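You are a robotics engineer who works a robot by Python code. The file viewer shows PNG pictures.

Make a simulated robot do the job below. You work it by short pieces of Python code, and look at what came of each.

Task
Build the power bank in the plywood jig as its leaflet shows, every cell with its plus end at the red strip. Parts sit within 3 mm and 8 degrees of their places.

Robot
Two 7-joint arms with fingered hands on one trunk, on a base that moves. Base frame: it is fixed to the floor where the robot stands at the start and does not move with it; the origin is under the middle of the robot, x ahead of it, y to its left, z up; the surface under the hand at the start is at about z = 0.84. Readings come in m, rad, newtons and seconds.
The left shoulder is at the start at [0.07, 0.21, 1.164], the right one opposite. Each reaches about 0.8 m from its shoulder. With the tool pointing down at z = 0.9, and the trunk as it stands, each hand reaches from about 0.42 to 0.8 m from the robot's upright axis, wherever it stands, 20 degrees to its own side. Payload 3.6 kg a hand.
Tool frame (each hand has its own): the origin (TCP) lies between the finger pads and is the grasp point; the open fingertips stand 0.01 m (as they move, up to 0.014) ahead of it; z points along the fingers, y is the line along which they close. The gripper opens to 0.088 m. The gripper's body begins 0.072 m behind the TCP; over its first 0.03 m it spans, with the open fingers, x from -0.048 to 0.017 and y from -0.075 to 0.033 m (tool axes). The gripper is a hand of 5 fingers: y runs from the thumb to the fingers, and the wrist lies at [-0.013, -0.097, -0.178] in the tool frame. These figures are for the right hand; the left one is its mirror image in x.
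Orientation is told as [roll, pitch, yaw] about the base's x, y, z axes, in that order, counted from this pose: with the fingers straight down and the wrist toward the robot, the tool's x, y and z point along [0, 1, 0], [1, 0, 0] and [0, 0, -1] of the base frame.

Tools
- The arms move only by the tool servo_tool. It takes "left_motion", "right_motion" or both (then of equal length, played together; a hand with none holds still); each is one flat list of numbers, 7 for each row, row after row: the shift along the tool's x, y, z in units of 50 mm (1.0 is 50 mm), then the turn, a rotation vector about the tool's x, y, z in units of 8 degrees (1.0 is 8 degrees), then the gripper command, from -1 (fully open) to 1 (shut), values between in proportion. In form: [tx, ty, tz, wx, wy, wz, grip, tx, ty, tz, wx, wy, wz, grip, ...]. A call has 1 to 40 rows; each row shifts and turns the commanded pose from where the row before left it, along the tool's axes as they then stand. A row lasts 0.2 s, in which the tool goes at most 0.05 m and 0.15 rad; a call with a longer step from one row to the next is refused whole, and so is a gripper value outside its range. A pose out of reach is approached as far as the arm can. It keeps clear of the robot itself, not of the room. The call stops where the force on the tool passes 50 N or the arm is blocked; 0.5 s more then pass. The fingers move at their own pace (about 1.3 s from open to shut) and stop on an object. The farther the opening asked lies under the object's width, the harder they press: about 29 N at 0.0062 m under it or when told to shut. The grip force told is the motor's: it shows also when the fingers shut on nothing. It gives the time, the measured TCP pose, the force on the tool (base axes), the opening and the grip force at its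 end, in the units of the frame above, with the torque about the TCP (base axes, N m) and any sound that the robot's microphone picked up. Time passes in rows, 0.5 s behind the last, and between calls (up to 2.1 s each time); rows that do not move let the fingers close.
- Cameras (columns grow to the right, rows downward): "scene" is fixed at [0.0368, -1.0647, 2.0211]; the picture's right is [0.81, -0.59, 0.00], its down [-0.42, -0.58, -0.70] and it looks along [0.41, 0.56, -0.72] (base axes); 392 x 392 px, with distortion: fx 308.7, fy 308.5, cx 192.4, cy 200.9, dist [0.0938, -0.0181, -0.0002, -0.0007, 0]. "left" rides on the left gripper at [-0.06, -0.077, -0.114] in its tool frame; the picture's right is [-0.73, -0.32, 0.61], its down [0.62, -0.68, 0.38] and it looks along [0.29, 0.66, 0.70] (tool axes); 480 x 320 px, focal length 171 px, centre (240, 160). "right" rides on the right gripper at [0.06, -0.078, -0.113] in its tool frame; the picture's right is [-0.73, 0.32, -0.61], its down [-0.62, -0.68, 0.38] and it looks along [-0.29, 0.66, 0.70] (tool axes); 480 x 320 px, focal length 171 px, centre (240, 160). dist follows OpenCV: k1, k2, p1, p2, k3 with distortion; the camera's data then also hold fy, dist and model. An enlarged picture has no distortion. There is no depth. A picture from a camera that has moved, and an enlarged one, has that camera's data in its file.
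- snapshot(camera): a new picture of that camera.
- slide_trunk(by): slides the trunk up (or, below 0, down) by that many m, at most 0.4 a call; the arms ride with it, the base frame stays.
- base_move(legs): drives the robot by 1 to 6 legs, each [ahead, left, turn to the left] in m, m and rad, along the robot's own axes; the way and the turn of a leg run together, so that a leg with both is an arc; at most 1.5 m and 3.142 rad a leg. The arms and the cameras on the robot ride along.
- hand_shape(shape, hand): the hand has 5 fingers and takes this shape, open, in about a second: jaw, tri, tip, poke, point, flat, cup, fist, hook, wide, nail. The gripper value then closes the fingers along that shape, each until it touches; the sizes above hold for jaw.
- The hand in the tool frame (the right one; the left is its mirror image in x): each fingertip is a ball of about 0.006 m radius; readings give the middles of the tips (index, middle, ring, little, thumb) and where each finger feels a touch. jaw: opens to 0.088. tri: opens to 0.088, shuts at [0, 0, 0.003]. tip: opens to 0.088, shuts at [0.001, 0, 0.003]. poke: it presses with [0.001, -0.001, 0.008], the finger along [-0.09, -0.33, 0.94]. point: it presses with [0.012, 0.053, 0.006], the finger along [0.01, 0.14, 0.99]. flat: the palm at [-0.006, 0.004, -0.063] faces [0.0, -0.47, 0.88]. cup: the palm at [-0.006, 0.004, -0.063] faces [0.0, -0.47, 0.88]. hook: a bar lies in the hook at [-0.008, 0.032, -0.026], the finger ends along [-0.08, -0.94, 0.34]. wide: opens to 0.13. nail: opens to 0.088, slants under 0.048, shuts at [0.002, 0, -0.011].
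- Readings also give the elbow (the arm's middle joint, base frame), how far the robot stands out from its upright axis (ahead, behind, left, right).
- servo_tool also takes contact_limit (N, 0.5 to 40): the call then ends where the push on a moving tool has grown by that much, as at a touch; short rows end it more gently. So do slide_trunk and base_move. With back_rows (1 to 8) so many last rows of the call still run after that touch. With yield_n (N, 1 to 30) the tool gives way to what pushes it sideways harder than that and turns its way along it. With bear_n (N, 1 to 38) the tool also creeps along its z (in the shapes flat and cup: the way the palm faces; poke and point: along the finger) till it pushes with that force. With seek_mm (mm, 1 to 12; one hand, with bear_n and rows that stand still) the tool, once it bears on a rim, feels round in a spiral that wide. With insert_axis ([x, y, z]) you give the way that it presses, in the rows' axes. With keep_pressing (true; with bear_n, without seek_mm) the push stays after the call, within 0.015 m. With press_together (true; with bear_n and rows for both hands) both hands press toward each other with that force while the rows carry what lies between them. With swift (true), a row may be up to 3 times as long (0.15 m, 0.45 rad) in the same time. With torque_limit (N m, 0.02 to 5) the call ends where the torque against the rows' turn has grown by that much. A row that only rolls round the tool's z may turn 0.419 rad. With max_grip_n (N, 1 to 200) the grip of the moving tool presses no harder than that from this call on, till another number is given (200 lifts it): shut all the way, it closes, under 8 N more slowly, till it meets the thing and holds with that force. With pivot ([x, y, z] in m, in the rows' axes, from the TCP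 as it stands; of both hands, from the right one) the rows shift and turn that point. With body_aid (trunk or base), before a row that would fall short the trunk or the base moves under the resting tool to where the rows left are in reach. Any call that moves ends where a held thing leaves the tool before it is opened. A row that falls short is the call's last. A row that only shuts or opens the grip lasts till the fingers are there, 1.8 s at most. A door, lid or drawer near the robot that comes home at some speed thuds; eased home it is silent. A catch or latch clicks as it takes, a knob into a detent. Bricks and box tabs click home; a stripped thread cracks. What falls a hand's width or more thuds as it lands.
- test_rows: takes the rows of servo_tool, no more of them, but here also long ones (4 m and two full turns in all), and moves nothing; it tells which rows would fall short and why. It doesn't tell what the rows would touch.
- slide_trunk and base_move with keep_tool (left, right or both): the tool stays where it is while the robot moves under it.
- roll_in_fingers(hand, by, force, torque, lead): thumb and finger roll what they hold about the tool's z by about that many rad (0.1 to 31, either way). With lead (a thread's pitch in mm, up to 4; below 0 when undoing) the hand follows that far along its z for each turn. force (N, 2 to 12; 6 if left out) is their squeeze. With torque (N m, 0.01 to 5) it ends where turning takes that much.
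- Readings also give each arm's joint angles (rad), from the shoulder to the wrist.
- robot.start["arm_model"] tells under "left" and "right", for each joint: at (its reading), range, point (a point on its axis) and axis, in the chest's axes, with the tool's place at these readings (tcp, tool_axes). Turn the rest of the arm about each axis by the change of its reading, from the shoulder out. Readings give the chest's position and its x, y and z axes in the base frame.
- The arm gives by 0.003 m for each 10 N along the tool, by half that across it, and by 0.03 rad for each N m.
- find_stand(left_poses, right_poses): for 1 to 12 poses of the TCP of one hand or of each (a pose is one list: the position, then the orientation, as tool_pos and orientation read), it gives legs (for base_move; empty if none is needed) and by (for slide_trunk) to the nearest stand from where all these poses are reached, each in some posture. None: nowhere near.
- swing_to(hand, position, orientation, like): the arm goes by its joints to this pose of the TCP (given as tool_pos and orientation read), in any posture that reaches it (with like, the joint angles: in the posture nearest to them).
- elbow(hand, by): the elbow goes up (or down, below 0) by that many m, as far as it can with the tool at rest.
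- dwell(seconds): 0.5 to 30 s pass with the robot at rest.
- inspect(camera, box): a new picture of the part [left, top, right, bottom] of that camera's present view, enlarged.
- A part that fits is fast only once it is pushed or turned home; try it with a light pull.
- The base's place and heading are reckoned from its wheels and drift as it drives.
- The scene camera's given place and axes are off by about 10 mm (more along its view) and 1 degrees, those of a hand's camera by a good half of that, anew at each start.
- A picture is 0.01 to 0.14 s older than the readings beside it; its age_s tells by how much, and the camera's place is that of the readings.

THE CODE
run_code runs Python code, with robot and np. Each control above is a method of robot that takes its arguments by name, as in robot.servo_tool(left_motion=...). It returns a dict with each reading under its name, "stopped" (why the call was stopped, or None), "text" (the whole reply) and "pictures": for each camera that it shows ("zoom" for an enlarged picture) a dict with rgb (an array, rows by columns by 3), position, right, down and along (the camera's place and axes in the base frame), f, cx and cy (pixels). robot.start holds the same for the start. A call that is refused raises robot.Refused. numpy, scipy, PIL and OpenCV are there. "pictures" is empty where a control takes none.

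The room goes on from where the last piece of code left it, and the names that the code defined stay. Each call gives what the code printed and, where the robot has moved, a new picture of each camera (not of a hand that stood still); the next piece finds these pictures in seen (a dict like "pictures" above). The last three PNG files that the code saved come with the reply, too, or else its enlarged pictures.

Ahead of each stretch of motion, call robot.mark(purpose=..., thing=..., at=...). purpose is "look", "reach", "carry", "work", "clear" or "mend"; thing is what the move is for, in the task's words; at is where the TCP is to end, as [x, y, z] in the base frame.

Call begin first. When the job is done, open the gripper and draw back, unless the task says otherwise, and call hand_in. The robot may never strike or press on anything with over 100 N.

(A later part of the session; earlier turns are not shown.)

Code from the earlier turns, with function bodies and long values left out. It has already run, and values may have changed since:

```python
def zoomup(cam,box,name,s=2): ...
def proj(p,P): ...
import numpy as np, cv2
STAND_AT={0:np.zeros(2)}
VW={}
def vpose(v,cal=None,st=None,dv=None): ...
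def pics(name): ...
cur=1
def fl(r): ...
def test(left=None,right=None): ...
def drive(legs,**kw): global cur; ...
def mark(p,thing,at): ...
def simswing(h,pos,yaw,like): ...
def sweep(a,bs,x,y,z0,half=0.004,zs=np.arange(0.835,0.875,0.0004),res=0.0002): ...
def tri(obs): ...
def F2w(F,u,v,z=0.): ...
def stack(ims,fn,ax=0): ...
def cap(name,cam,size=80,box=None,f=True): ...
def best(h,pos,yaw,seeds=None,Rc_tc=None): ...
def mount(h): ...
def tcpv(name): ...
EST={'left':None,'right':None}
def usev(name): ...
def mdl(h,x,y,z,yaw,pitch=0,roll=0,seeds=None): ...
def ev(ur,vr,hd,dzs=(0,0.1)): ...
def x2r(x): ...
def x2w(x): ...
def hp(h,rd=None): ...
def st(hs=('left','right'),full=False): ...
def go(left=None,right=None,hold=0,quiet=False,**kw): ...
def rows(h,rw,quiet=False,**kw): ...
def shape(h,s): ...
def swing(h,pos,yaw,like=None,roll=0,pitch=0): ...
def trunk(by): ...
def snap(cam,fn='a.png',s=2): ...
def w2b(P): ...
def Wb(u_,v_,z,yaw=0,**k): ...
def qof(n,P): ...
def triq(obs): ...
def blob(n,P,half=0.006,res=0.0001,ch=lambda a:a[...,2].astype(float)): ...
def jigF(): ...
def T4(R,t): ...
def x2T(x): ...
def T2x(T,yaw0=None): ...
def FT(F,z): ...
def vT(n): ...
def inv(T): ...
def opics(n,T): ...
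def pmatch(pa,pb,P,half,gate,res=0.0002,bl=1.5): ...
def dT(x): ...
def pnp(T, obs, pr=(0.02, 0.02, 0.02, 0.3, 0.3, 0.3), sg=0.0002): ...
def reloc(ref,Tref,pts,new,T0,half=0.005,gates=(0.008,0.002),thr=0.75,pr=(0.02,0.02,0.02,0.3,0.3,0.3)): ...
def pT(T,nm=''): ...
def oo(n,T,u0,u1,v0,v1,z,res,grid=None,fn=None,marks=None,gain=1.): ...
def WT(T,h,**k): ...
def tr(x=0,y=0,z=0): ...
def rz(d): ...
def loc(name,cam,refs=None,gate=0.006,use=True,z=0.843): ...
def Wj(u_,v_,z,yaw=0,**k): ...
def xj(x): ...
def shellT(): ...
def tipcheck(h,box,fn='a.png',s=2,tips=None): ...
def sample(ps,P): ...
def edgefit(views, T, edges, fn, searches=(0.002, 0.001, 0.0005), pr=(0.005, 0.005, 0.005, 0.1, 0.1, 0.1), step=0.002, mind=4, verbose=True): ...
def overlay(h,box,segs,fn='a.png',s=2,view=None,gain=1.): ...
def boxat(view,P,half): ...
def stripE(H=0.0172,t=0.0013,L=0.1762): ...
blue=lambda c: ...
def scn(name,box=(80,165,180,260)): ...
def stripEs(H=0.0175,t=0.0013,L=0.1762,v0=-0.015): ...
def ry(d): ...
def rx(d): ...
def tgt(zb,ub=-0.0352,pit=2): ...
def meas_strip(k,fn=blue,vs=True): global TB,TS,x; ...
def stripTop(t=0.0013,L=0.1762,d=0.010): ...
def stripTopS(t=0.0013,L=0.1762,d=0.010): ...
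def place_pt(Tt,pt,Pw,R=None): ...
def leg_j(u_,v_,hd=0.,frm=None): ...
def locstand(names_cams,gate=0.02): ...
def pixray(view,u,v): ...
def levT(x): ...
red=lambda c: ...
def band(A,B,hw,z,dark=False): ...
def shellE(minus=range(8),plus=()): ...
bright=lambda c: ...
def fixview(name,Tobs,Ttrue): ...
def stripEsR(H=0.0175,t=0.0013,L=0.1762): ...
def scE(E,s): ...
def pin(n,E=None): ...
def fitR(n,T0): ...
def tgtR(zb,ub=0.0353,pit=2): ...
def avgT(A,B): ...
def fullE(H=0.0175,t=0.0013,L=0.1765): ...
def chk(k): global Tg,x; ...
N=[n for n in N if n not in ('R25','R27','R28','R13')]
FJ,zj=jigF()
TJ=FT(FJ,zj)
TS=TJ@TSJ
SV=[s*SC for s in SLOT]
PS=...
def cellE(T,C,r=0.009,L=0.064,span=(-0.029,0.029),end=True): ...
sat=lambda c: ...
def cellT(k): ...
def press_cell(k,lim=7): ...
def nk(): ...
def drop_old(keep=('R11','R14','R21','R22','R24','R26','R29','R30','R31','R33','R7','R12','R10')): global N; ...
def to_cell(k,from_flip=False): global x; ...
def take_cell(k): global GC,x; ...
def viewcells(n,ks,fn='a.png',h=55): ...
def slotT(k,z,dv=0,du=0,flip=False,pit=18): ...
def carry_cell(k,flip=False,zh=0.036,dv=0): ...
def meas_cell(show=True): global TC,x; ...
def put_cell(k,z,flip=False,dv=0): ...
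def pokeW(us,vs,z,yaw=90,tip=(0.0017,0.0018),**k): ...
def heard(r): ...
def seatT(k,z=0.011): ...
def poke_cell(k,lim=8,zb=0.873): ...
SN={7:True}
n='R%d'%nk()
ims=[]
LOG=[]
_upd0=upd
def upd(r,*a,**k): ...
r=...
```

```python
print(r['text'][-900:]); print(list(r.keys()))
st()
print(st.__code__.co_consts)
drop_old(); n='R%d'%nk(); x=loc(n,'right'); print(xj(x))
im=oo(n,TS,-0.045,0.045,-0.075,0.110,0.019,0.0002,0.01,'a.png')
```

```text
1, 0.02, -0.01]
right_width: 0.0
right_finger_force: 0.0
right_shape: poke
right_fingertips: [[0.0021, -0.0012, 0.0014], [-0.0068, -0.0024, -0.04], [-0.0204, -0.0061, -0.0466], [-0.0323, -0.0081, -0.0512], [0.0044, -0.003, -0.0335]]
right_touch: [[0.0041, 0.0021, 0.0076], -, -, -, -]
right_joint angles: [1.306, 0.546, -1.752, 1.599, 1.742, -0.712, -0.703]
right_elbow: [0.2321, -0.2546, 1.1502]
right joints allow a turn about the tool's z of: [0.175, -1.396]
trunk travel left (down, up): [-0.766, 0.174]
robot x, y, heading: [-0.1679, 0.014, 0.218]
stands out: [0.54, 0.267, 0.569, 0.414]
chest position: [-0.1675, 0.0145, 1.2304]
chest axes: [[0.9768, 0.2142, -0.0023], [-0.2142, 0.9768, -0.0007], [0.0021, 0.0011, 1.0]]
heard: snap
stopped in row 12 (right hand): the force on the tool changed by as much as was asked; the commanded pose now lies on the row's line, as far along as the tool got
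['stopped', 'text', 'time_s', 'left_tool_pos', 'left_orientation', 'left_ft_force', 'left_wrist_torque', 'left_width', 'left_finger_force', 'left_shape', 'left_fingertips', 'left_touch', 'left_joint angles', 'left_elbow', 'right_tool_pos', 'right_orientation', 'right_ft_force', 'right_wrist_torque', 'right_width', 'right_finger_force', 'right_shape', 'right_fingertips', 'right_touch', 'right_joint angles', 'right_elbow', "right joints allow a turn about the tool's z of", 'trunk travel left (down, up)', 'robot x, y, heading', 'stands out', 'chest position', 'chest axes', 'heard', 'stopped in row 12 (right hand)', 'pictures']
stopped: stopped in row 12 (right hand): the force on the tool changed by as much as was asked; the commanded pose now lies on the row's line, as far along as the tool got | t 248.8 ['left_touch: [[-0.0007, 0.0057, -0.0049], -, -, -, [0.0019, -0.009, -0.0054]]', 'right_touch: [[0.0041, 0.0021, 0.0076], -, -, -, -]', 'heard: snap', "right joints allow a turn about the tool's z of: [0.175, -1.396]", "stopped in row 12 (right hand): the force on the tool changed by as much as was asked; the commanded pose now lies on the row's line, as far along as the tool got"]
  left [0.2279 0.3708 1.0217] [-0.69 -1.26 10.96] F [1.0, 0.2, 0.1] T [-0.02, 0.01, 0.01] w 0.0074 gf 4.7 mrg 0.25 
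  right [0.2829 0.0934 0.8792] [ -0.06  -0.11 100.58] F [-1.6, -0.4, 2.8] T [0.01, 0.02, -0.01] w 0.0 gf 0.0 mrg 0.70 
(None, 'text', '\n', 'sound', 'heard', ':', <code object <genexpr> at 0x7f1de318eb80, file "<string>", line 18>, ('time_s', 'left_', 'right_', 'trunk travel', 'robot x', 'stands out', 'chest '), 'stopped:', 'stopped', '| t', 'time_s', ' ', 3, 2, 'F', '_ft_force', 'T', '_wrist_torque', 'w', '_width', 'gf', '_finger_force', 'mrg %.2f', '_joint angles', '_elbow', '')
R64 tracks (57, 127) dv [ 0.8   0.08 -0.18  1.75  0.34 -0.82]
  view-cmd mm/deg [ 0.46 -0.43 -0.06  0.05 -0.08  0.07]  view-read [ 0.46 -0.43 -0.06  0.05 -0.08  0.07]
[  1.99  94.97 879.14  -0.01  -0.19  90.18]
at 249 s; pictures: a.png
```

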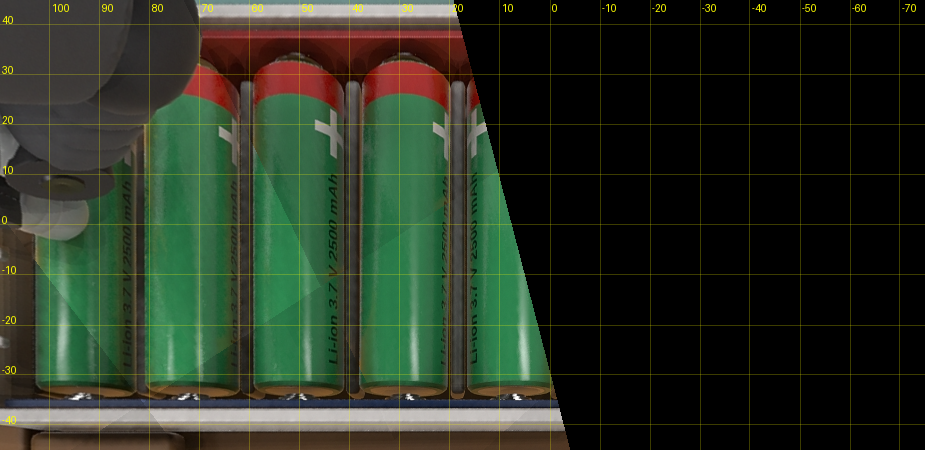

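```python
from PIL import Image, ImageDraw
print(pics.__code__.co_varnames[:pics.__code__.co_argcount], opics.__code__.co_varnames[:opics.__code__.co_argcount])
def unwrap(vn,k,r_=0.00915,zc=0.0112):
    ang=np.radians(np.arange(-120,120,0.8)); us=np.arange(0.034,-0.034,-0.00015)
    A,U=np.meshgrid(ang,us)
    P=np.stack([U,SV[k]-r_*np.sin(A),zc+r_*np.cos(A),np.ones_like(U)],-1)@TS.T
    Nn=np.stack([0*U,-np.sin(A),np.cos(A)],-1)@TS[:3,:3].T
    C=vpose(VW[vn])[1]
    vis=((C-P[...,:3])*Nn).sum(-1)>0
    im=sample(pics(VW[vn]),P[...,:3].reshape(-1,3)[None])
    im=np.nan_to_num(np.asarray(im)).reshape(U.shape+(3,))*vis[...,None]
    I=Image.fromarray(np.clip(im,0,255).astype(np.uint8)); d=ImageDraw.Draw(I)
    for a_ in range(-120,120,30):
        X=(a_+120)/0.8; d.line([X,0,X,I.size[1]],fill=(255,255,0)); d.text((X+2,2),str(a_),fill=(255,255,0))
    d.text((2,20),vn,fill=(255,255,255))
    return I
try:
    ims=[unwrap(v_,4) for v_ in ['R50','R53','R55','R56',n]]
    stack(ims,'a.png',1)
except Exception as e:
    import traceback; traceback.print_exc()
```

```text
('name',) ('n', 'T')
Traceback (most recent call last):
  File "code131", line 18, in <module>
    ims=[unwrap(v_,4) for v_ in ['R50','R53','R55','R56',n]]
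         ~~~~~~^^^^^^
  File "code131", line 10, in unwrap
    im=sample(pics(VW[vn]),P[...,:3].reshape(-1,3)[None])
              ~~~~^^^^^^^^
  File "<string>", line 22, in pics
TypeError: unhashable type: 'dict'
at 249 s; pictures: none, as the robot has not moved
```

```python
def unwrap(vn,k,r_=0.00915,zc=0.0112):
    ang=np.radians(np.arange(-120,120,0.8)); us=np.arange(0.034,-0.034,-0.00015)
    A,U=np.meshgrid(ang,us)
    P=np.stack([U,SV[k]-r_*np.sin(A),zc+r_*np.cos(A),np.ones_like(U)],-1)@TS.T
    Nn=np.stack([0*U,-np.sin(A),np.cos(A)],-1)@TS[:3,:3].T
    C=vpose(VW[vn])[1]
    vis=((C-P[...,:3])*Nn).sum(-1)>0
    im=sample(pics(vn),P[...,:3])
    im=np.nan_to_num(np.asarray(im))*vis[...,None]
    I=Image.fromarray(np.clip(im,0,255).astype(np.uint8)); d=ImageDraw.Draw(I)
    for a_ in range(-120,120,30):
        X=(a_+120)/0.8; d.line([X,0,X,I.size[1]],fill=(255,255,0)); d.text((X+2,2),str(a_),fill=(255,255,0))
    d.text((2,20),vn,fill=(255,255,255))
    return I
try:
    ims=[unwrap(v_,4) for v_ in ['R50','R53','R55','R56',n]]
    stack(ims,'a.png',1)
except Exception as e:
    import traceback; traceback.print_exc()
```

```text
at 249 s; pictures: a.png
```

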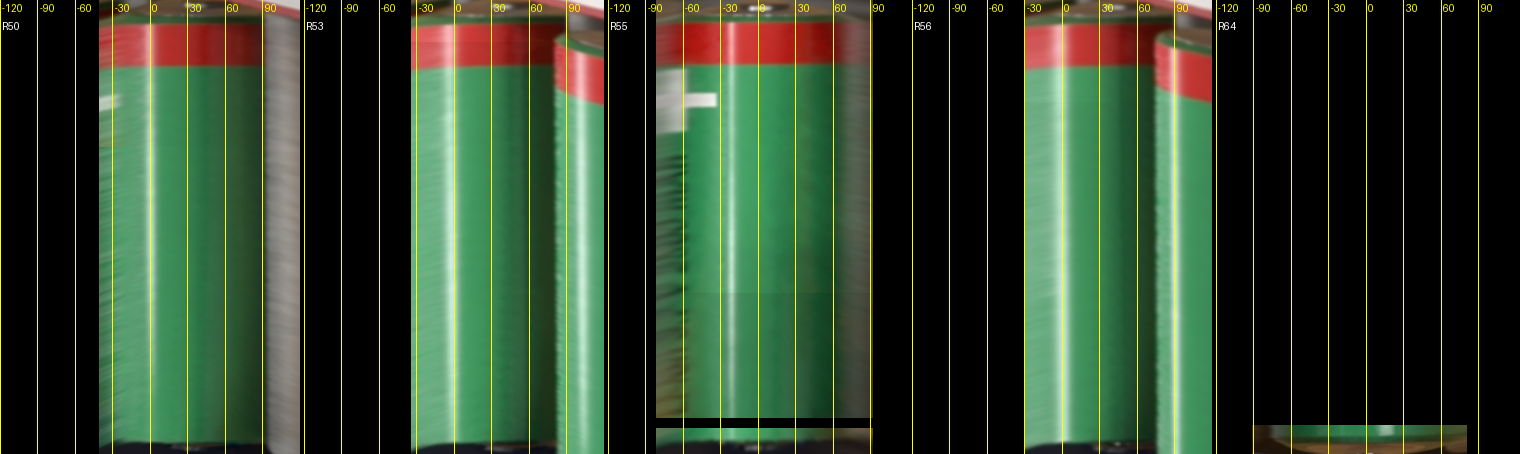

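```python
import cv2
def samp2(vn,P):
    out=np.zeros(P.shape[:-1]+(3,),np.float32); best_=np.full(P.shape[:-1],-1e9)
    for p in pics(vn):
        q=proj(p,P); 
        q=q[0] if isinstance(q,tuple) else q
        H,Wd=p['rgb'].shape[:2]
        m=np.minimum(np.minimum(q[...,0],Wd-1-q[...,0]),np.minimum(q[...,1],H-1-q[...,1]))
        m=np.nan_to_num(m,nan=-1e9)
        s=cv2.remap(np.ascontiguousarray(p['rgb']).astype(np.float32),q[...,0].astype(np.float32),q[...,1].astype(np.float32),cv2.INTER_CUBIC)
        sel=(m>-0.5)&(m>best_); out[sel]=s[sel]; best_[sel]=m[sel]
    return out
def unwrap(vn,k,r_=0.00915,zc=0.0112):
    ang=np.radians(np.arange(-120,120,0.6)); us=np.arange(0.034,-0.034,-0.0001)
    A,U=np.meshgrid(ang,us)
    P=np.stack([U,SV[k]-r_*np.sin(A),zc+r_*np.cos(A),np.ones_like(U)],-1)@TS.T
    Nn=np.stack([0*U,-np.sin(A),np.cos(A)],-1)@TS[:3,:3].T
    C=vpose(VW[vn])[1]
    vis=((C-P[...,:3])*Nn).sum(-1)>0
    im=samp2(vn,P[...,:3])*vis[...,None]
    I=Image.fromarray(np.clip(im,0,255).astype(np.uint8)); d=ImageDraw.Draw(I)
    for a_ in range(-120,120,30):
        X=(a_+120)/0.6; d.line([X,0,X,I.size[1]],fill=(255,255,0)); d.text((X+2,2),str(a_),fill=(255,255,0))
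    d.text((2,20),vn+' cell %d'%k,fill=(255,255,255))
    return I
stack([unwrap('R55',4),unwrap(n,4),unwrap('R55',3),unwrap(n,3)],'a.png',1)
```

```text
at 249 s; pictures: a.png
```

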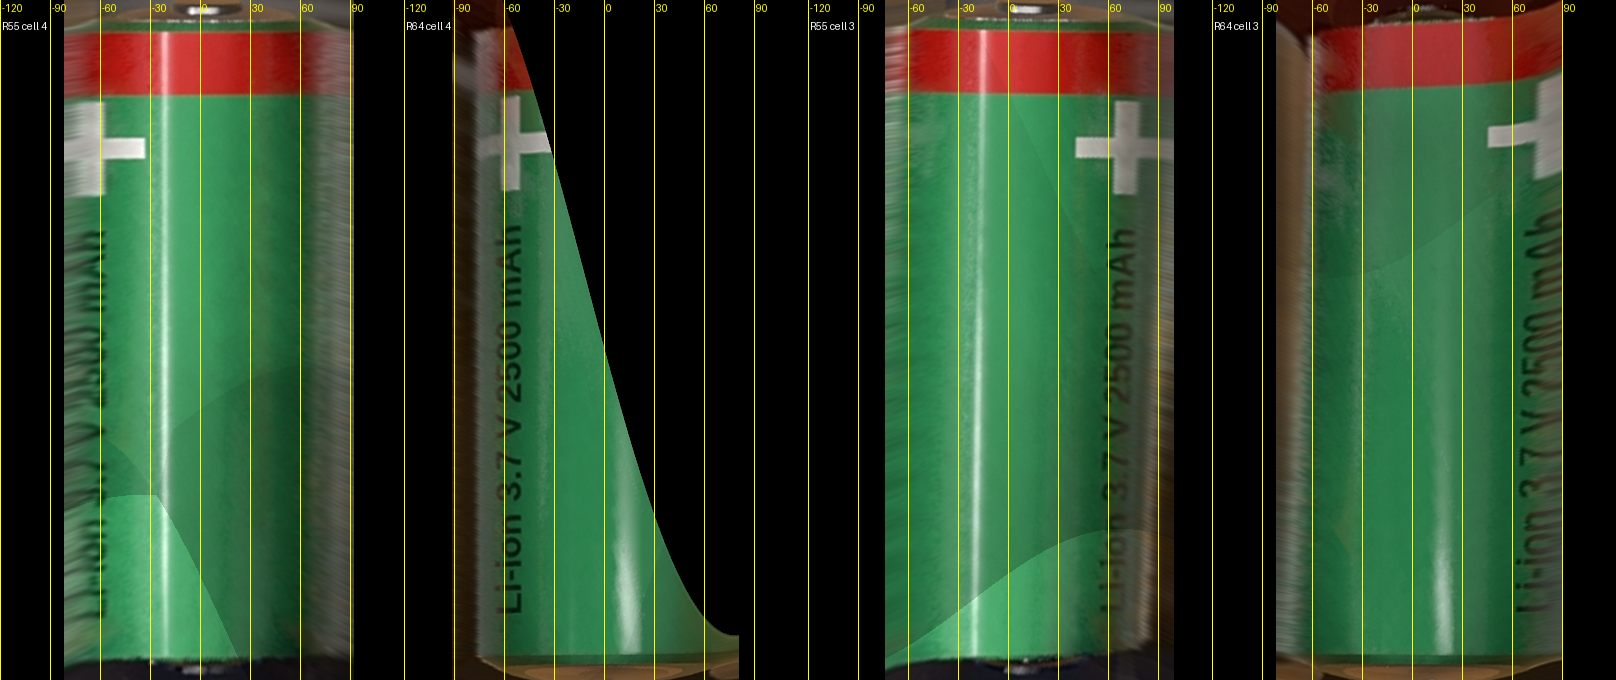

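```python
EST['right']=x
mark('mend','cell',pokeW(0,SV[4]+0.006,0.878)['x'][:3])
r=go(right=[pokeW(0,SV[0]-0.003,0.888,v=0.006,b=0.004),pokeW(0,SV[4]-0.0055,0.888,v=0.02,b=0.005),pokeW(0,SV[4]-0.0055,0.8795,v=0.004)],quiet=True)
print(xj(hp('right')),r['right_ft_force'],r.get('right_touch'))
r=rows('right',[[0,0,0,0,0,0,-1]]*2+[[0,0.0015/0.05,0,0,0,0,-1]]*8,bear_n=3.5,insert_axis=[0,0,1])
print(xj(hp('right')),r['right_fingertips'][0])
drop_old(); n='R%d'%nk(); x=loc(n,'right'); print(xj(x))
stack([unwrap('R63',4),unwrap(n,4),unwrap(n,5)],'a.png',1)
```

```text
[  1.61   0.39 879.5    0.     0.    90.  ] [0.3, 0.2, 0.5] None
stopped: None | t 254.0 ['right_touch: [[0.0022, 0.0054, 0.009], -, -, -, -]', "right joints allow a turn about the tool's z of: [0.349, -1.745]"]
  right [0.2993 0.0128 0.8759] [ -0.46   0.4  100.4 ] F [0.3, -0.1, 0.8] T [0.04, 0.0, -0.01] w 0.0 gf 0.1 mrg 0.65 
[  3.16  13.29 875.9   -0.46   0.4   89.94] [0.0009, 0.0046, 0.004]
R65 tracks (78, 165) dv [ 0.19  0.01 -0.87  0.91  1.64 -1.08]
  view-cmd mm/deg [-0.54 -0.99 -0.33  0.13 -0.04 -0.18]  view-read [-0.54 -0.99 -0.33  0.13 -0.04 -0.18]
[  2.44  12.41 875.57  -0.33   0.36  89.76]
at 254 s; pictures: scene, right, a.png
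```

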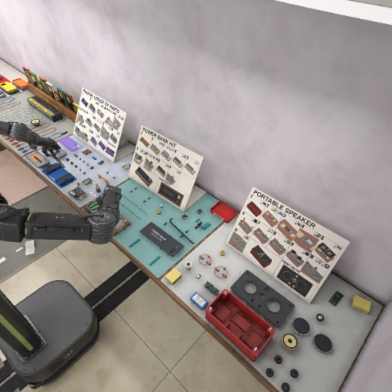

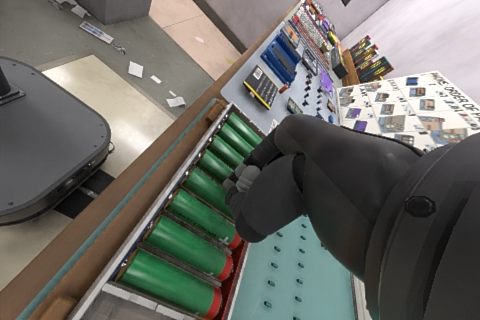

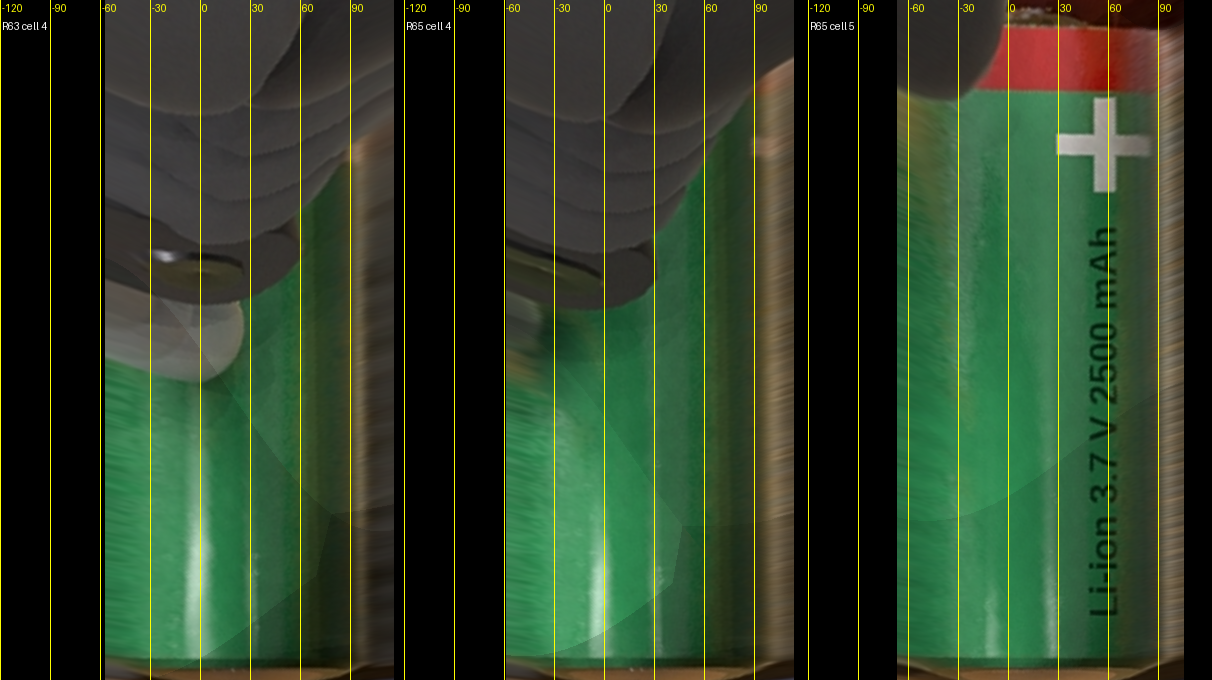

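```python
def unwrapT(vn,T,lab,r_=0.00915,u0=0.034,u1=0.0):
    ang=np.radians(np.arange(-130,130,0.65)); us=np.arange(u0,u1,-0.00016*np.sign(u0-u1))
    A,U=np.meshgrid(ang,us)
    P=np.stack([U,-r_*np.sin(A),r_*np.cos(A),np.ones_like(U)],-1)@T.T
    Nn=np.stack([0*U,-np.sin(A),np.cos(A)],-1)@T[:3,:3].T
    C=vpose(VW[vn])[1]
    vis=((C-P[...,:3])*Nn).sum(-1)>0
    im=samp2(vn,P[...,:3])*vis[...,None]
    I=Image.fromarray(np.clip(im,0,255).astype(np.uint8)); d=ImageDraw.Draw(I)
    for a_ in range(-120,130,30):
        X=(a_+130)/0.65; d.line([X,0,X,I.size[1]],fill=(255,255,0)); d.text((X+2,2),str(a_),fill=(255,255,0))
    d.text((2,20),vn+' '+lab,fill=(255,255,255))
    return I
sT=lambda k: seatT(k,0.0112)
r1=[unwrapT('R60',sT(0),'bay0'),unwrapT('R60',sT(1),'bay1'),unwrapT('R64',sT(2),'bay2'),unwrapT('R64',sT(3),'bay3')]
r2=[unwrapT('R65',sT(4),'bay4'),unwrapT('R65',sT(5),'bay5'),unwrapT('R65',sT(6),'bay6'),unwrapT('R65',sT(7),'bay7')]
r3=[unwrapT('R40',cellT(3),'src3'),unwrapT('R43',cellT(4),'src4',u0=0,u1=-0.034),unwrapT('R46',cellT(4),'src4',u0=0,u1=-0.034),unwrapT('R53',cellT(6),'src6',u0=0,u1=-0.034)]
def sti(ims,ax):
    return Image.fromarray(np.concatenate([np.asarray(i_) for i_ in ims],ax))
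sti([sti(r1,1),sti(r2,1),sti(r3,1)],0).save('a.png')
```

```text
at 254 s; pictures: a.png
```

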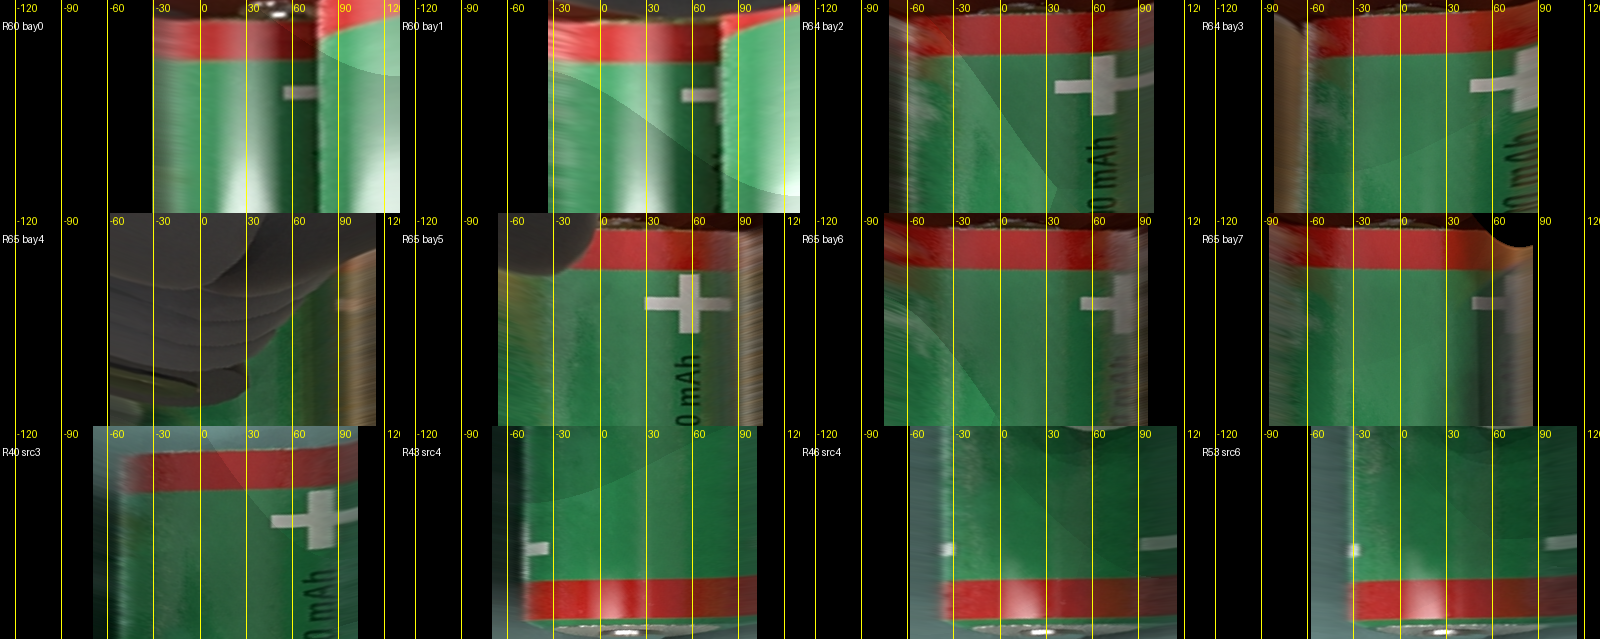

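```python
def ballW(us,vs,zs,yaw=90,pitch=-28,tip=(0.0017,0.002,0.003),**k):
    P=(TS@np.r_[us,vs,zs,1])[:3]
    w=Wj(0,0,0.9,yaw,pitch=pitch,**k); R=x2T(w['x'])[:3,:3]
    w['x'][:3]=P-R@np.array(tip); return w
EST['right']=x
wp=[ballW(0,SV[4]+0.006,0.034,pitch=-8,v=0.008,b=0.005),ballW(0,SV[4]-0.0045,0.034,v=0.01,b=0.003),ballW(0,SV[4]-0.0045,0.0275,v=0.004)]
rt=test(right=wp)
if 'every row' in rt['text']:
    mark('mend','cell',wp[-1]['x'][:3])
    r=go(right=wp,quiet=True); print(xj(hp('right')),r['right_ft_force'],r.get('right_touch'),r['right_fingertips'][0])
    Rt=x2T(hp('right'))[:3,:3]; dn=Rt.T@np.array([0,0,-1.]); dv_=Rt.T@TS[:3,1]
    r=rows('right',[[0,0,0,0,0,0,-1]]*3+[list(dv_*0.0012/0.05)+[0,0,0,-1]]*4,bear_n=5,insert_axis=[float(a_) for a_ in dn])
    print(xj(hp('right')),r['right_fingertips'][0],TS[:3,:3].T@np.array(r['right_ft_force']))
    drop_old(); n='R%d'%nk(); x=loc(n,'right'); print(xj(x))
    stack([unwrap('R65',4),unwrap(n,4),unwrap(n,5)],'a.png',1)
```

```text
rows 7 every row is in reach
right fingertips at the last pose, as now bent (base frame): [[0.313, 0.014, 0.876], [0.327, -0.011, 0.911], [0.342, -0.014, 0.915], [0.354, -0.015, 0.918], [0.315, -0.01, 0.906]]
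[  1.66   0.02 876.88   0.   -28.    90.  ] [-0.4, 1.1, 0.9] [[0.0043, 0.0041, 0.0092], None, None, None, None] [0.0027, 0.0005, 0.0029]
stopped: None | t 257.6 ['right_touch: [[0.0039, 0.0001, 0.0076], -, -, -, -]', "right joints allow a turn about the tool's z of: [1.396, -1.745]"]
  right [0.3    0.0035 0.8755] [  0.11 -27.9  100.46] F [-0.3, -2.0, 5.0] T [0.0, 0.03, -0.03] w 0.0 gf 0.1 mrg 0.48 
[  2.16   3.99 875.5    0.11 -27.9   89.99] [0.0023, -0.0016, 0.0028] [-0.6898 -1.9127  4.9956]
R66 tracks (18, 31) dv [-1.18 -1.13  1.01  0.04 -0.68 -0.36]
  view-cmd mm/deg [-1.69  0.27  4.47 -0.01 -0.19 -0.07]  view-read [-1.69  0.27  4.47 -0.01 -0.19 -0.07]
[  0.55   4.56 879.97   0.1  -28.1   89.92]
at 258 s; pictures: scene, right, a.png
```

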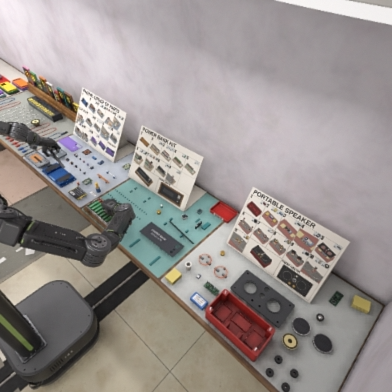

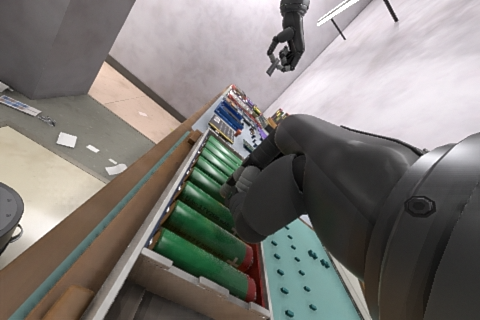

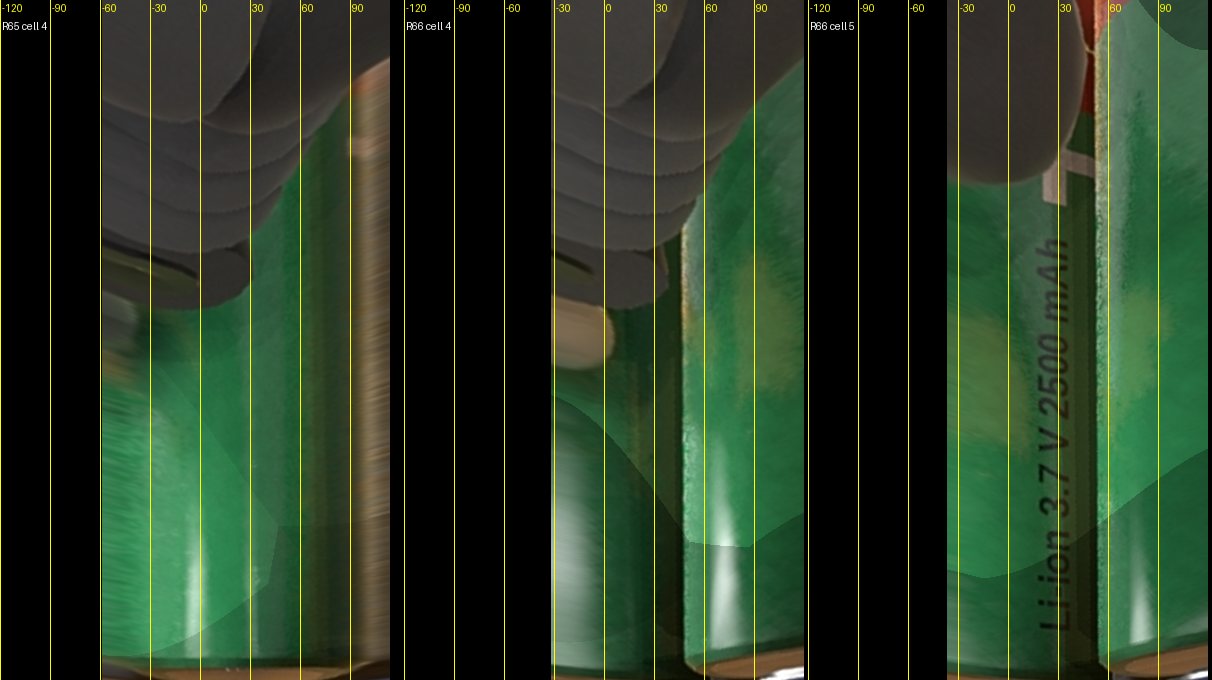

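```python
N.remove('R66'); 
r=rows('right',[list(dv_*0.0013/0.05)+[0,0,0,-1]]*4,bear_n=5,insert_axis=[float(a_) for a_ in dn])
print(xj(hp('right')),r['right_fingertips'][0],TS[:3,:3].T@np.array(r['right_ft_force']))
zoomup('right',[190,140,280,230],'a.png',2)
```

```text
stopped: None | t 259.1 ['right_touch: [[0.0006, -0.0006, 0.0058], -, -, -, -]', "right joints allow a turn about the tool's z of: [1.396, -1.745]"]
  right [0.2984 0.0097 0.876 ] [  0.11 -27.9  100.46] F [-0.4, -0.6, 0.0] T [0.03, 0.02, -0.01] w 0.0 gf 0.1 mrg 0.49 
[  1.72  10.43 876.     0.11 -27.9   89.99] [0.0008, 0.0041, 0.0042] [-0.5023 -0.5174 -0.0032]
at 259 s; pictures: scene, right, a.png
```

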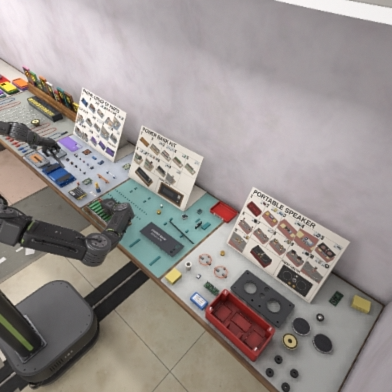

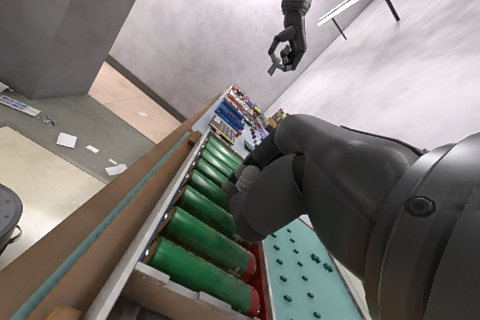

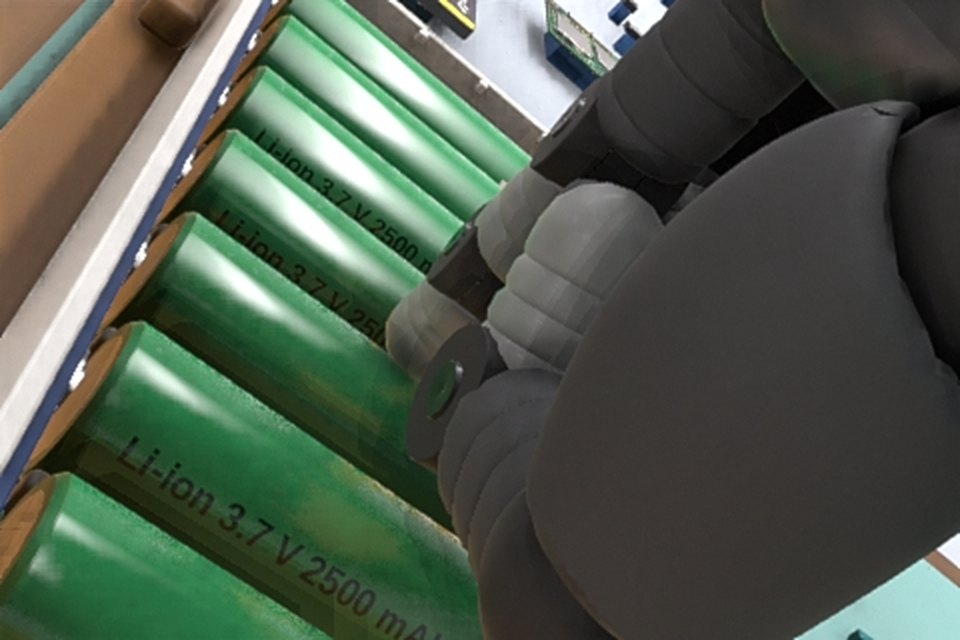

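```python
wp=[ballW(0,SV[4]+0.008,0.033,pitch=-24,v=0.006,b=0.004),pokeW(0,SV[4]+0.0005,0.885,v=0.01)]
r=go(right=wp,quiet=True); print(xj(hp('right')),r['right_ft_force'],r.get('right_touch'),r['right_fingertips'][0])
drop_old(); n='R%d'%nk(); x=loc(n,'right'); print(xj(x))
stack([unwrap('R65',4),unwrap(n,4),unwrap('R65',5),unwrap(n,5)],'a.png',1)
```

```text
[  1.61   6.39 885.     0.     0.    90.  ] [-0.3, -0.8, 1.1] None [0.0021, 0.0018, 0.0034]
R67 tracks (84, 170) dv [-0.03  0.31 -1.52  2.09  1.42 -0.21]
  view-cmd mm/deg [ 0.54  0.31 -1.17 -0.01 -0.47 -0.12]  view-read [ 0.64 -1.16  0.13  0.1  -0.24 -0.05]
[  2.2    6.6  883.83  -0.01  -0.47  89.88]
at 261 s; pictures: scene, right, a.png
```

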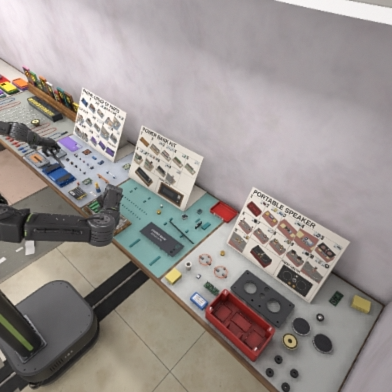

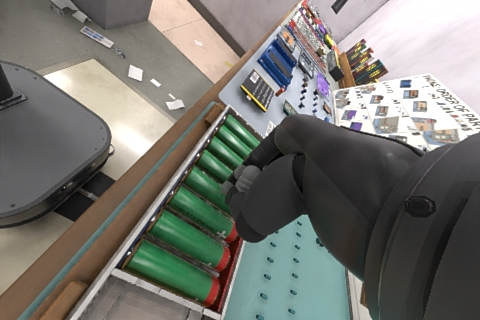

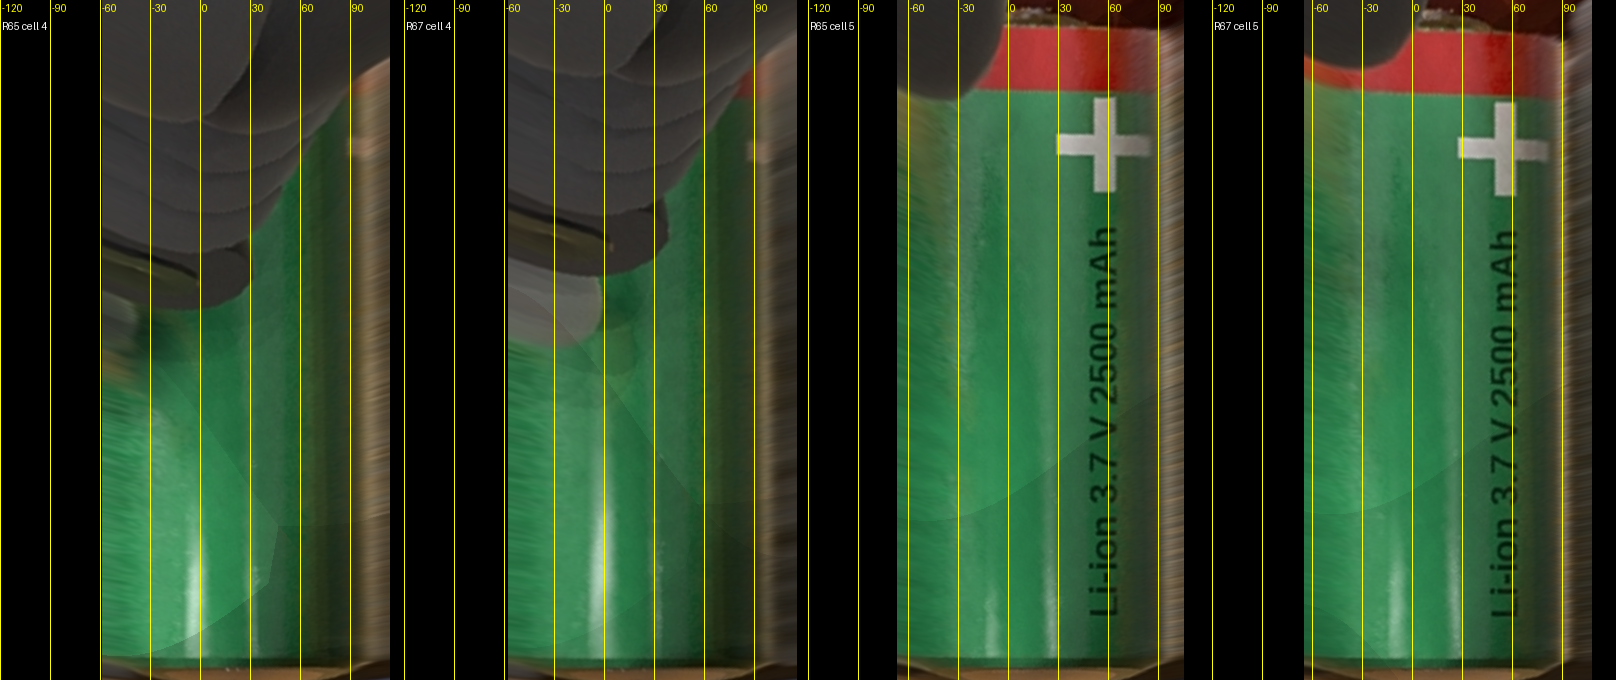

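```python
EST['right']=x
print({k_:np.round(v_,3) for k_,v_ in STAND_AT.items()}); print(PS)
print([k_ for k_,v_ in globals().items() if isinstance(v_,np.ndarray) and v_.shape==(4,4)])
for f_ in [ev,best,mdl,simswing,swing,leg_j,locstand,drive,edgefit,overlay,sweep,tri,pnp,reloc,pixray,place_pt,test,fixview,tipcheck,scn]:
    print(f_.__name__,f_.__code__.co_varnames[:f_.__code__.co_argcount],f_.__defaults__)
ims=[oo(v_,TJ,0.12,0.38,-0.46,-0.22,0.008-0.0,0.0003,0.02) for v_ in ['R22']]
ims[0].save('a.png'); pT(TJ,'TJ'); pT(inv(TJ)@TS,'TS in TJ')
```

```text
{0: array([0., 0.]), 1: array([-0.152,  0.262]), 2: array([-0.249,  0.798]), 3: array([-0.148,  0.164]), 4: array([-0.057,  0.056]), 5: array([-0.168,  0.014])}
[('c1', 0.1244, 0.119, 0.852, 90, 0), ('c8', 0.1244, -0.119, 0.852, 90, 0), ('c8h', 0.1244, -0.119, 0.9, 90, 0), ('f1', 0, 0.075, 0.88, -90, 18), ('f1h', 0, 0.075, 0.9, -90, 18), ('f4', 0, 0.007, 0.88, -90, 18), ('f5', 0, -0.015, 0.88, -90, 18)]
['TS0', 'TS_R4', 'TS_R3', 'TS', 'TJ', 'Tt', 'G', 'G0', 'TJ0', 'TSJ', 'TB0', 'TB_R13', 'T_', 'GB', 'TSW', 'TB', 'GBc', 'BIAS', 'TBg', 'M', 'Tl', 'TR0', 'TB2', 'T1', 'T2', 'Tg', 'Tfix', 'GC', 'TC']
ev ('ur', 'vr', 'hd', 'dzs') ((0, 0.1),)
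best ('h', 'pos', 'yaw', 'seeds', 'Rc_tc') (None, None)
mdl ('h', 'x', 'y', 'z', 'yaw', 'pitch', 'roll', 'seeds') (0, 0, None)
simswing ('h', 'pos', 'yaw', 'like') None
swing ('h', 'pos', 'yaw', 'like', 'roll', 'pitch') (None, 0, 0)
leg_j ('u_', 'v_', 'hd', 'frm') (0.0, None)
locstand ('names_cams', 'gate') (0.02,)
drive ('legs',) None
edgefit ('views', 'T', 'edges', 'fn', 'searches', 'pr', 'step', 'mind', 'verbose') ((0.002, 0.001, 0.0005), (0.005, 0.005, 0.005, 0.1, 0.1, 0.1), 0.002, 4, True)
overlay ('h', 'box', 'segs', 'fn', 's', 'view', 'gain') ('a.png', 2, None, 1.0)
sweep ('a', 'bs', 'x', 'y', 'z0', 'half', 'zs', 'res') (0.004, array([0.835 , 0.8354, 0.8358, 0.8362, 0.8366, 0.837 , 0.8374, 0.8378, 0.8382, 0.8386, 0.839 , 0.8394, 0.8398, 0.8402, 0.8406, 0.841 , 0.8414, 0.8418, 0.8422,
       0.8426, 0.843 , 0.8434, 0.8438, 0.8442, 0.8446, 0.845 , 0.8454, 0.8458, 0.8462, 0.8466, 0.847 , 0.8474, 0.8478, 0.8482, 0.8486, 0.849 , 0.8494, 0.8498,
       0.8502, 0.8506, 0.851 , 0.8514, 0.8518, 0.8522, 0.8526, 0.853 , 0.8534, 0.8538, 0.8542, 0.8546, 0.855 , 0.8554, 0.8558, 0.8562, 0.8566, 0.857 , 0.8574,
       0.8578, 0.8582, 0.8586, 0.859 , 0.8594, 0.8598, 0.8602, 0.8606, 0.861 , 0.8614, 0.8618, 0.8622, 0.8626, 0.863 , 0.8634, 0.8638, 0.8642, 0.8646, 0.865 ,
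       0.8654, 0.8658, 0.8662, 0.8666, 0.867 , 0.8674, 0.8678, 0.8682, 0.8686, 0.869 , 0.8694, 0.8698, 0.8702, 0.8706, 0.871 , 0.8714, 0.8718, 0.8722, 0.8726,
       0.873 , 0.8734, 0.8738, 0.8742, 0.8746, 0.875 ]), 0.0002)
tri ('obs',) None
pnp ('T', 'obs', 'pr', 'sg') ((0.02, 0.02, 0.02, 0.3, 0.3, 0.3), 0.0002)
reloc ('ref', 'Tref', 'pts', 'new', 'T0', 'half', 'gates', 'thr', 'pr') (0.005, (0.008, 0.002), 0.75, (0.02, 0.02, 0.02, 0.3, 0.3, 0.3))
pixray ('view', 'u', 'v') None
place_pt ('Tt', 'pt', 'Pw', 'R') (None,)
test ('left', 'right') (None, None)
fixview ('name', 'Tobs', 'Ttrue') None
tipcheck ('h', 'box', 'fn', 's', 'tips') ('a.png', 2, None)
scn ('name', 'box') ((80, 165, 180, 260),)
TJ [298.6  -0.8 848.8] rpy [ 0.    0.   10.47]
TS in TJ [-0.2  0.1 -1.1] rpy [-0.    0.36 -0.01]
at 261 s; pictures: a.png
```

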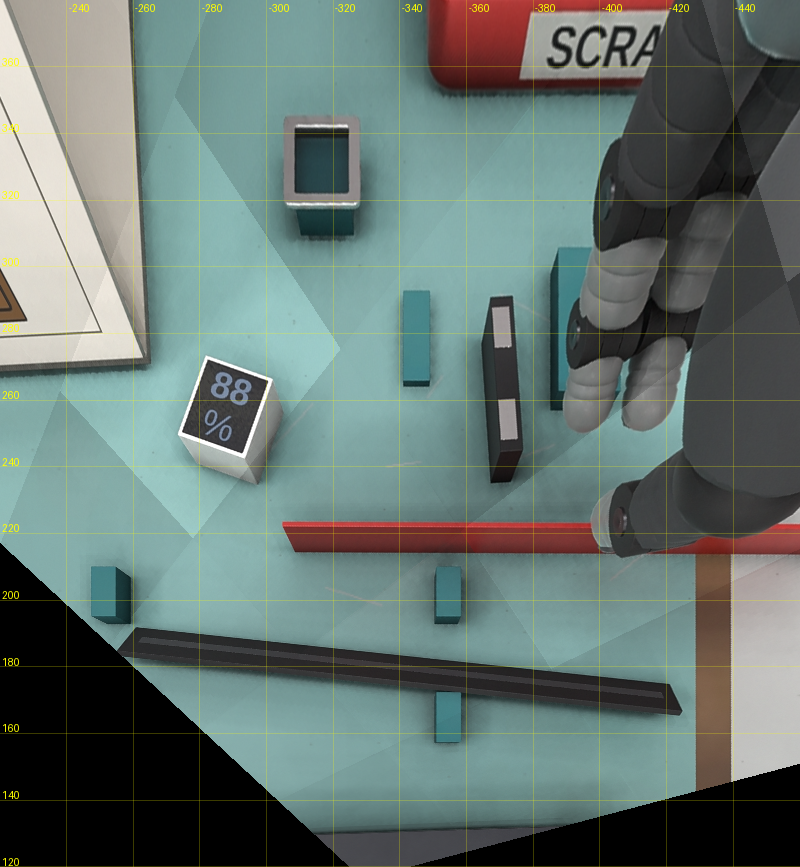

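```python
print(mdl('left',0.46,0.07,0.87,0)); print(mdl('right',0.46,0.07,0.87,0))
PS=[('bar',0.178,-0.341,0.84,-6,0),('barN',-0.016,0.019,0.865,0,0),('barF',0.016,0.019,0.865,0,0),('port',0.269,-0.374,0.853,0,0),('port90',0.269,-0.374,0.853,90,0),('portP',0,-0.11,0.868,0,0),('portP90',0,-0.11,0.868,90,0)]
for ur,vr in [(-0.45,-0.05),(-0.45,-0.10),(-0.43,-0.10),(-0.43,-0.15),(-0.41,-0.10)]:
    ev(ur,vr,0,(0,))
```

```text
(array([ 1.7131,  0.5039, -2.1496,  2.1131,  0.7024, -1.2143,  1.914 ]), np.float64(0.1994032317923764))
(array([ 1.7652, -0.0094, -2.1511,  1.7925,  0.944 , -1.1742,  2.076 ]), np.float64(0.23949693626025215))
at 261 s; pictures: none, as the robot has not moved
```

```python
def evs(ur,vr,P,hd=0):
    out=[]
    for (h,nm,u_,v_,z,yaw,pit) in P:
        c,s=np.cos(np.radians(hd)),np.sin(np.radians(hd)); du,dv=u_-ur,v_-vr
        m=mdl(h,c*du+s*dv,-s*du+c*dv,z,yaw-hd,pit)
        out.append('%s %s'%(nm,'--' if m is None or m[0] is None else '%.2f'%m[1]))
    print((ur,vr,hd),' | '.join(out))
P=[('left','LbarN',-0.016,0.019,0.865,0,0),('left','LbarF',0.016,0.019,0.865,0,0)]+[('right',)+p for p in PS]+[('left','btn',0.04,0.31,0.85,0,0)]
for ur,vr in [(-0.47,-0.03),(-0.45,-0.05),(-0.45,-0.10),(-0.43,-0.10),(-0.43,-0.15),(-0.41,-0.10)]: evs(ur,vr,P)
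```

```text
(-0.47, -0.03, 0) LbarN 0.20 | LbarF 0.23 | bar 0.72 | barN 0.23 | barF 0.25 | port -9.00 | port90 -9.00 | portP 0.21 | portP90 0.69 | btn 0.63
(-0.45, -0.05, 0) LbarN 0.17 | LbarF 0.20 | bar 0.66 | barN 0.22 | barF 0.24 | port 0.59 | port90 -9.00 | portP 0.19 | portP90 0.70 | btn 0.59
(-0.45, -0.1, 0) LbarN 0.16 | LbarF 0.21 | bar 0.58 | barN 0.21 | barF 0.22 | port 0.71 | port90 -9.00 | portP 0.22 | portP90 0.72 | btn 0.69
(-0.43, -0.1, 0) LbarN 0.13 | LbarF 0.18 | bar 0.55 | barN 0.20 | barF 0.21 | port 0.76 | port90 -9.00 | portP 0.20 | portP90 0.68 | btn 0.62
(-0.43, -0.15, 0) LbarN 0.15 | LbarF 0.22 | bar 0.48 | barN 0.09 | barF 0.13 | port 0.71 | port90 -9.00 | portP 0.22 | portP90 0.68 | btn 0.76
(-0.41, -0.1, 0) LbarN 0.09 | LbarF 0.15 | bar 0.52 | barN 0.17 | barF 0.20 | port 0.74 | port90 -9.00 | portP 0.19 | portP90 0.60 | btn 0.56
at 261 s; pictures: none, as the robot has not moved
```

```python
mark('reach','hold-down bar',F2w(FJ,0.160,-0.325,0.90))
wp=[Wj(0.004,0.004,0.91,90,v=0.02,b=0.02),Wj(0.135,-0.135,0.925,-6,w=0.148)]
rt=test(right=wp)
if 'every row' in rt['text']:
    go(right=wp,quiet=True)
    shape('right','nail')
    r=drive([leg_j(-0.45,-0.08,0)])
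    st()
```

```text
rows 14 every row is in reach
right fingertips at the last pose, as now bent (base frame): [[0.476, -0.093, 0.923], [0.473, -0.102, 0.966], [0.471, -0.117, 0.972], [0.471, -0.128, 0.977], [0.472, -0.09, 0.96]]
stopped: None | t 267.3 ['left_touch: [[-0.0004, 0.0049, -0.0044], -, -, -, [0.0015, -0.0088, -0.0054]]']
  left [0.2804 0.1925 1.0235] [-0.57 -1.49 11.08] F [1.0, -0.8, 0.1] T [0.01, -0.02, 0.0] w 0.0074 gf 4.2 mrg 0.28 
  right [ 0.5096 -0.2856  0.9271] [-0.17 -0.23  4.6 ] F [0.1, 0.2, -0.3] T [-0.03, 0.01, -0.01] w 0.0877 gf 0.1 mrg 0.37 
stopped: None | t 267.3 ['left_touch: [[-0.0004, 0.0049, -0.0044], -, -, -, [0.0015, -0.0088, -0.0054]]']
  left [0.2804 0.1925 1.0235] [-0.57 -1.49 11.08] F [1.0, -0.8, 0.1] T [0.01, -0.02, 0.0] w 0.0074 gf 4.2 mrg 0.28 
  right [ 0.5096 -0.2856  0.9271] [-0.17 -0.23  4.6 ] F [0.1, 0.2, -0.3] T [-0.03, 0.01, -0.01] w 0.0877 gf 0.1 mrg 0.37
at 267 s; pictures: scene, right, left
```

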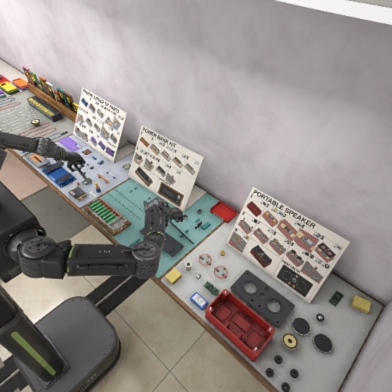

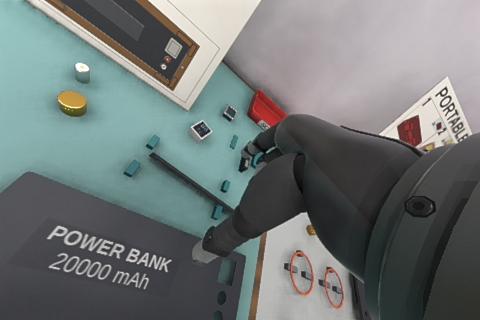

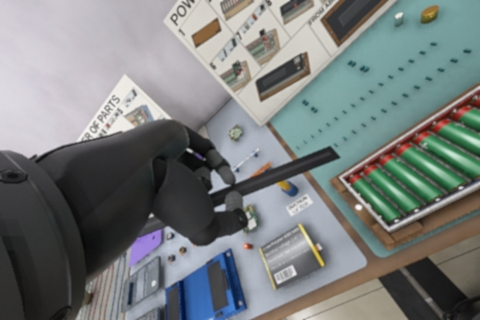

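```python
drop_old(); nR='R%d'%nk(); print(nR)
print(locstand([(nR,'right'),('L8','left')]))
print(cur, xj(hp('left')), xj(hp('right')), xj(tcpv('L8')), xj(tcpv(nR)))
stack([oo(v_,TJ,0.14,0.23,-0.44,-0.23,-0.0088,0.00018,0.01) for v_ in ['R22',nR]],'a.png',0)
zoomup('right',[130,120,260,230],'b.png',2)
```

```text
R68
R68 (39, 42)
L8 (100, 201)
stand [-20.2   3.5 -34.8] [array([ 0. , -0.1,  0.3, -1. , -0.1, -0.6]), array([-0. ,  0.1,  0.4, -2.1, -0.8,  0.8])] base in jig [-0.4514 -0.0793] -0.6
None
6 [  18.91  190.68 1023.5    -0.57   -1.49    0.37] [ 155.27 -321.61  927.1    -0.17   -0.23   -6.1 ] [  18.93  190.98 1024.28   -0.53   -1.51    0.34] [ 155.96 -321.68  927.51   -0.13   -0.26   -6.16]
at 267 s; pictures: a.png, b.png
```

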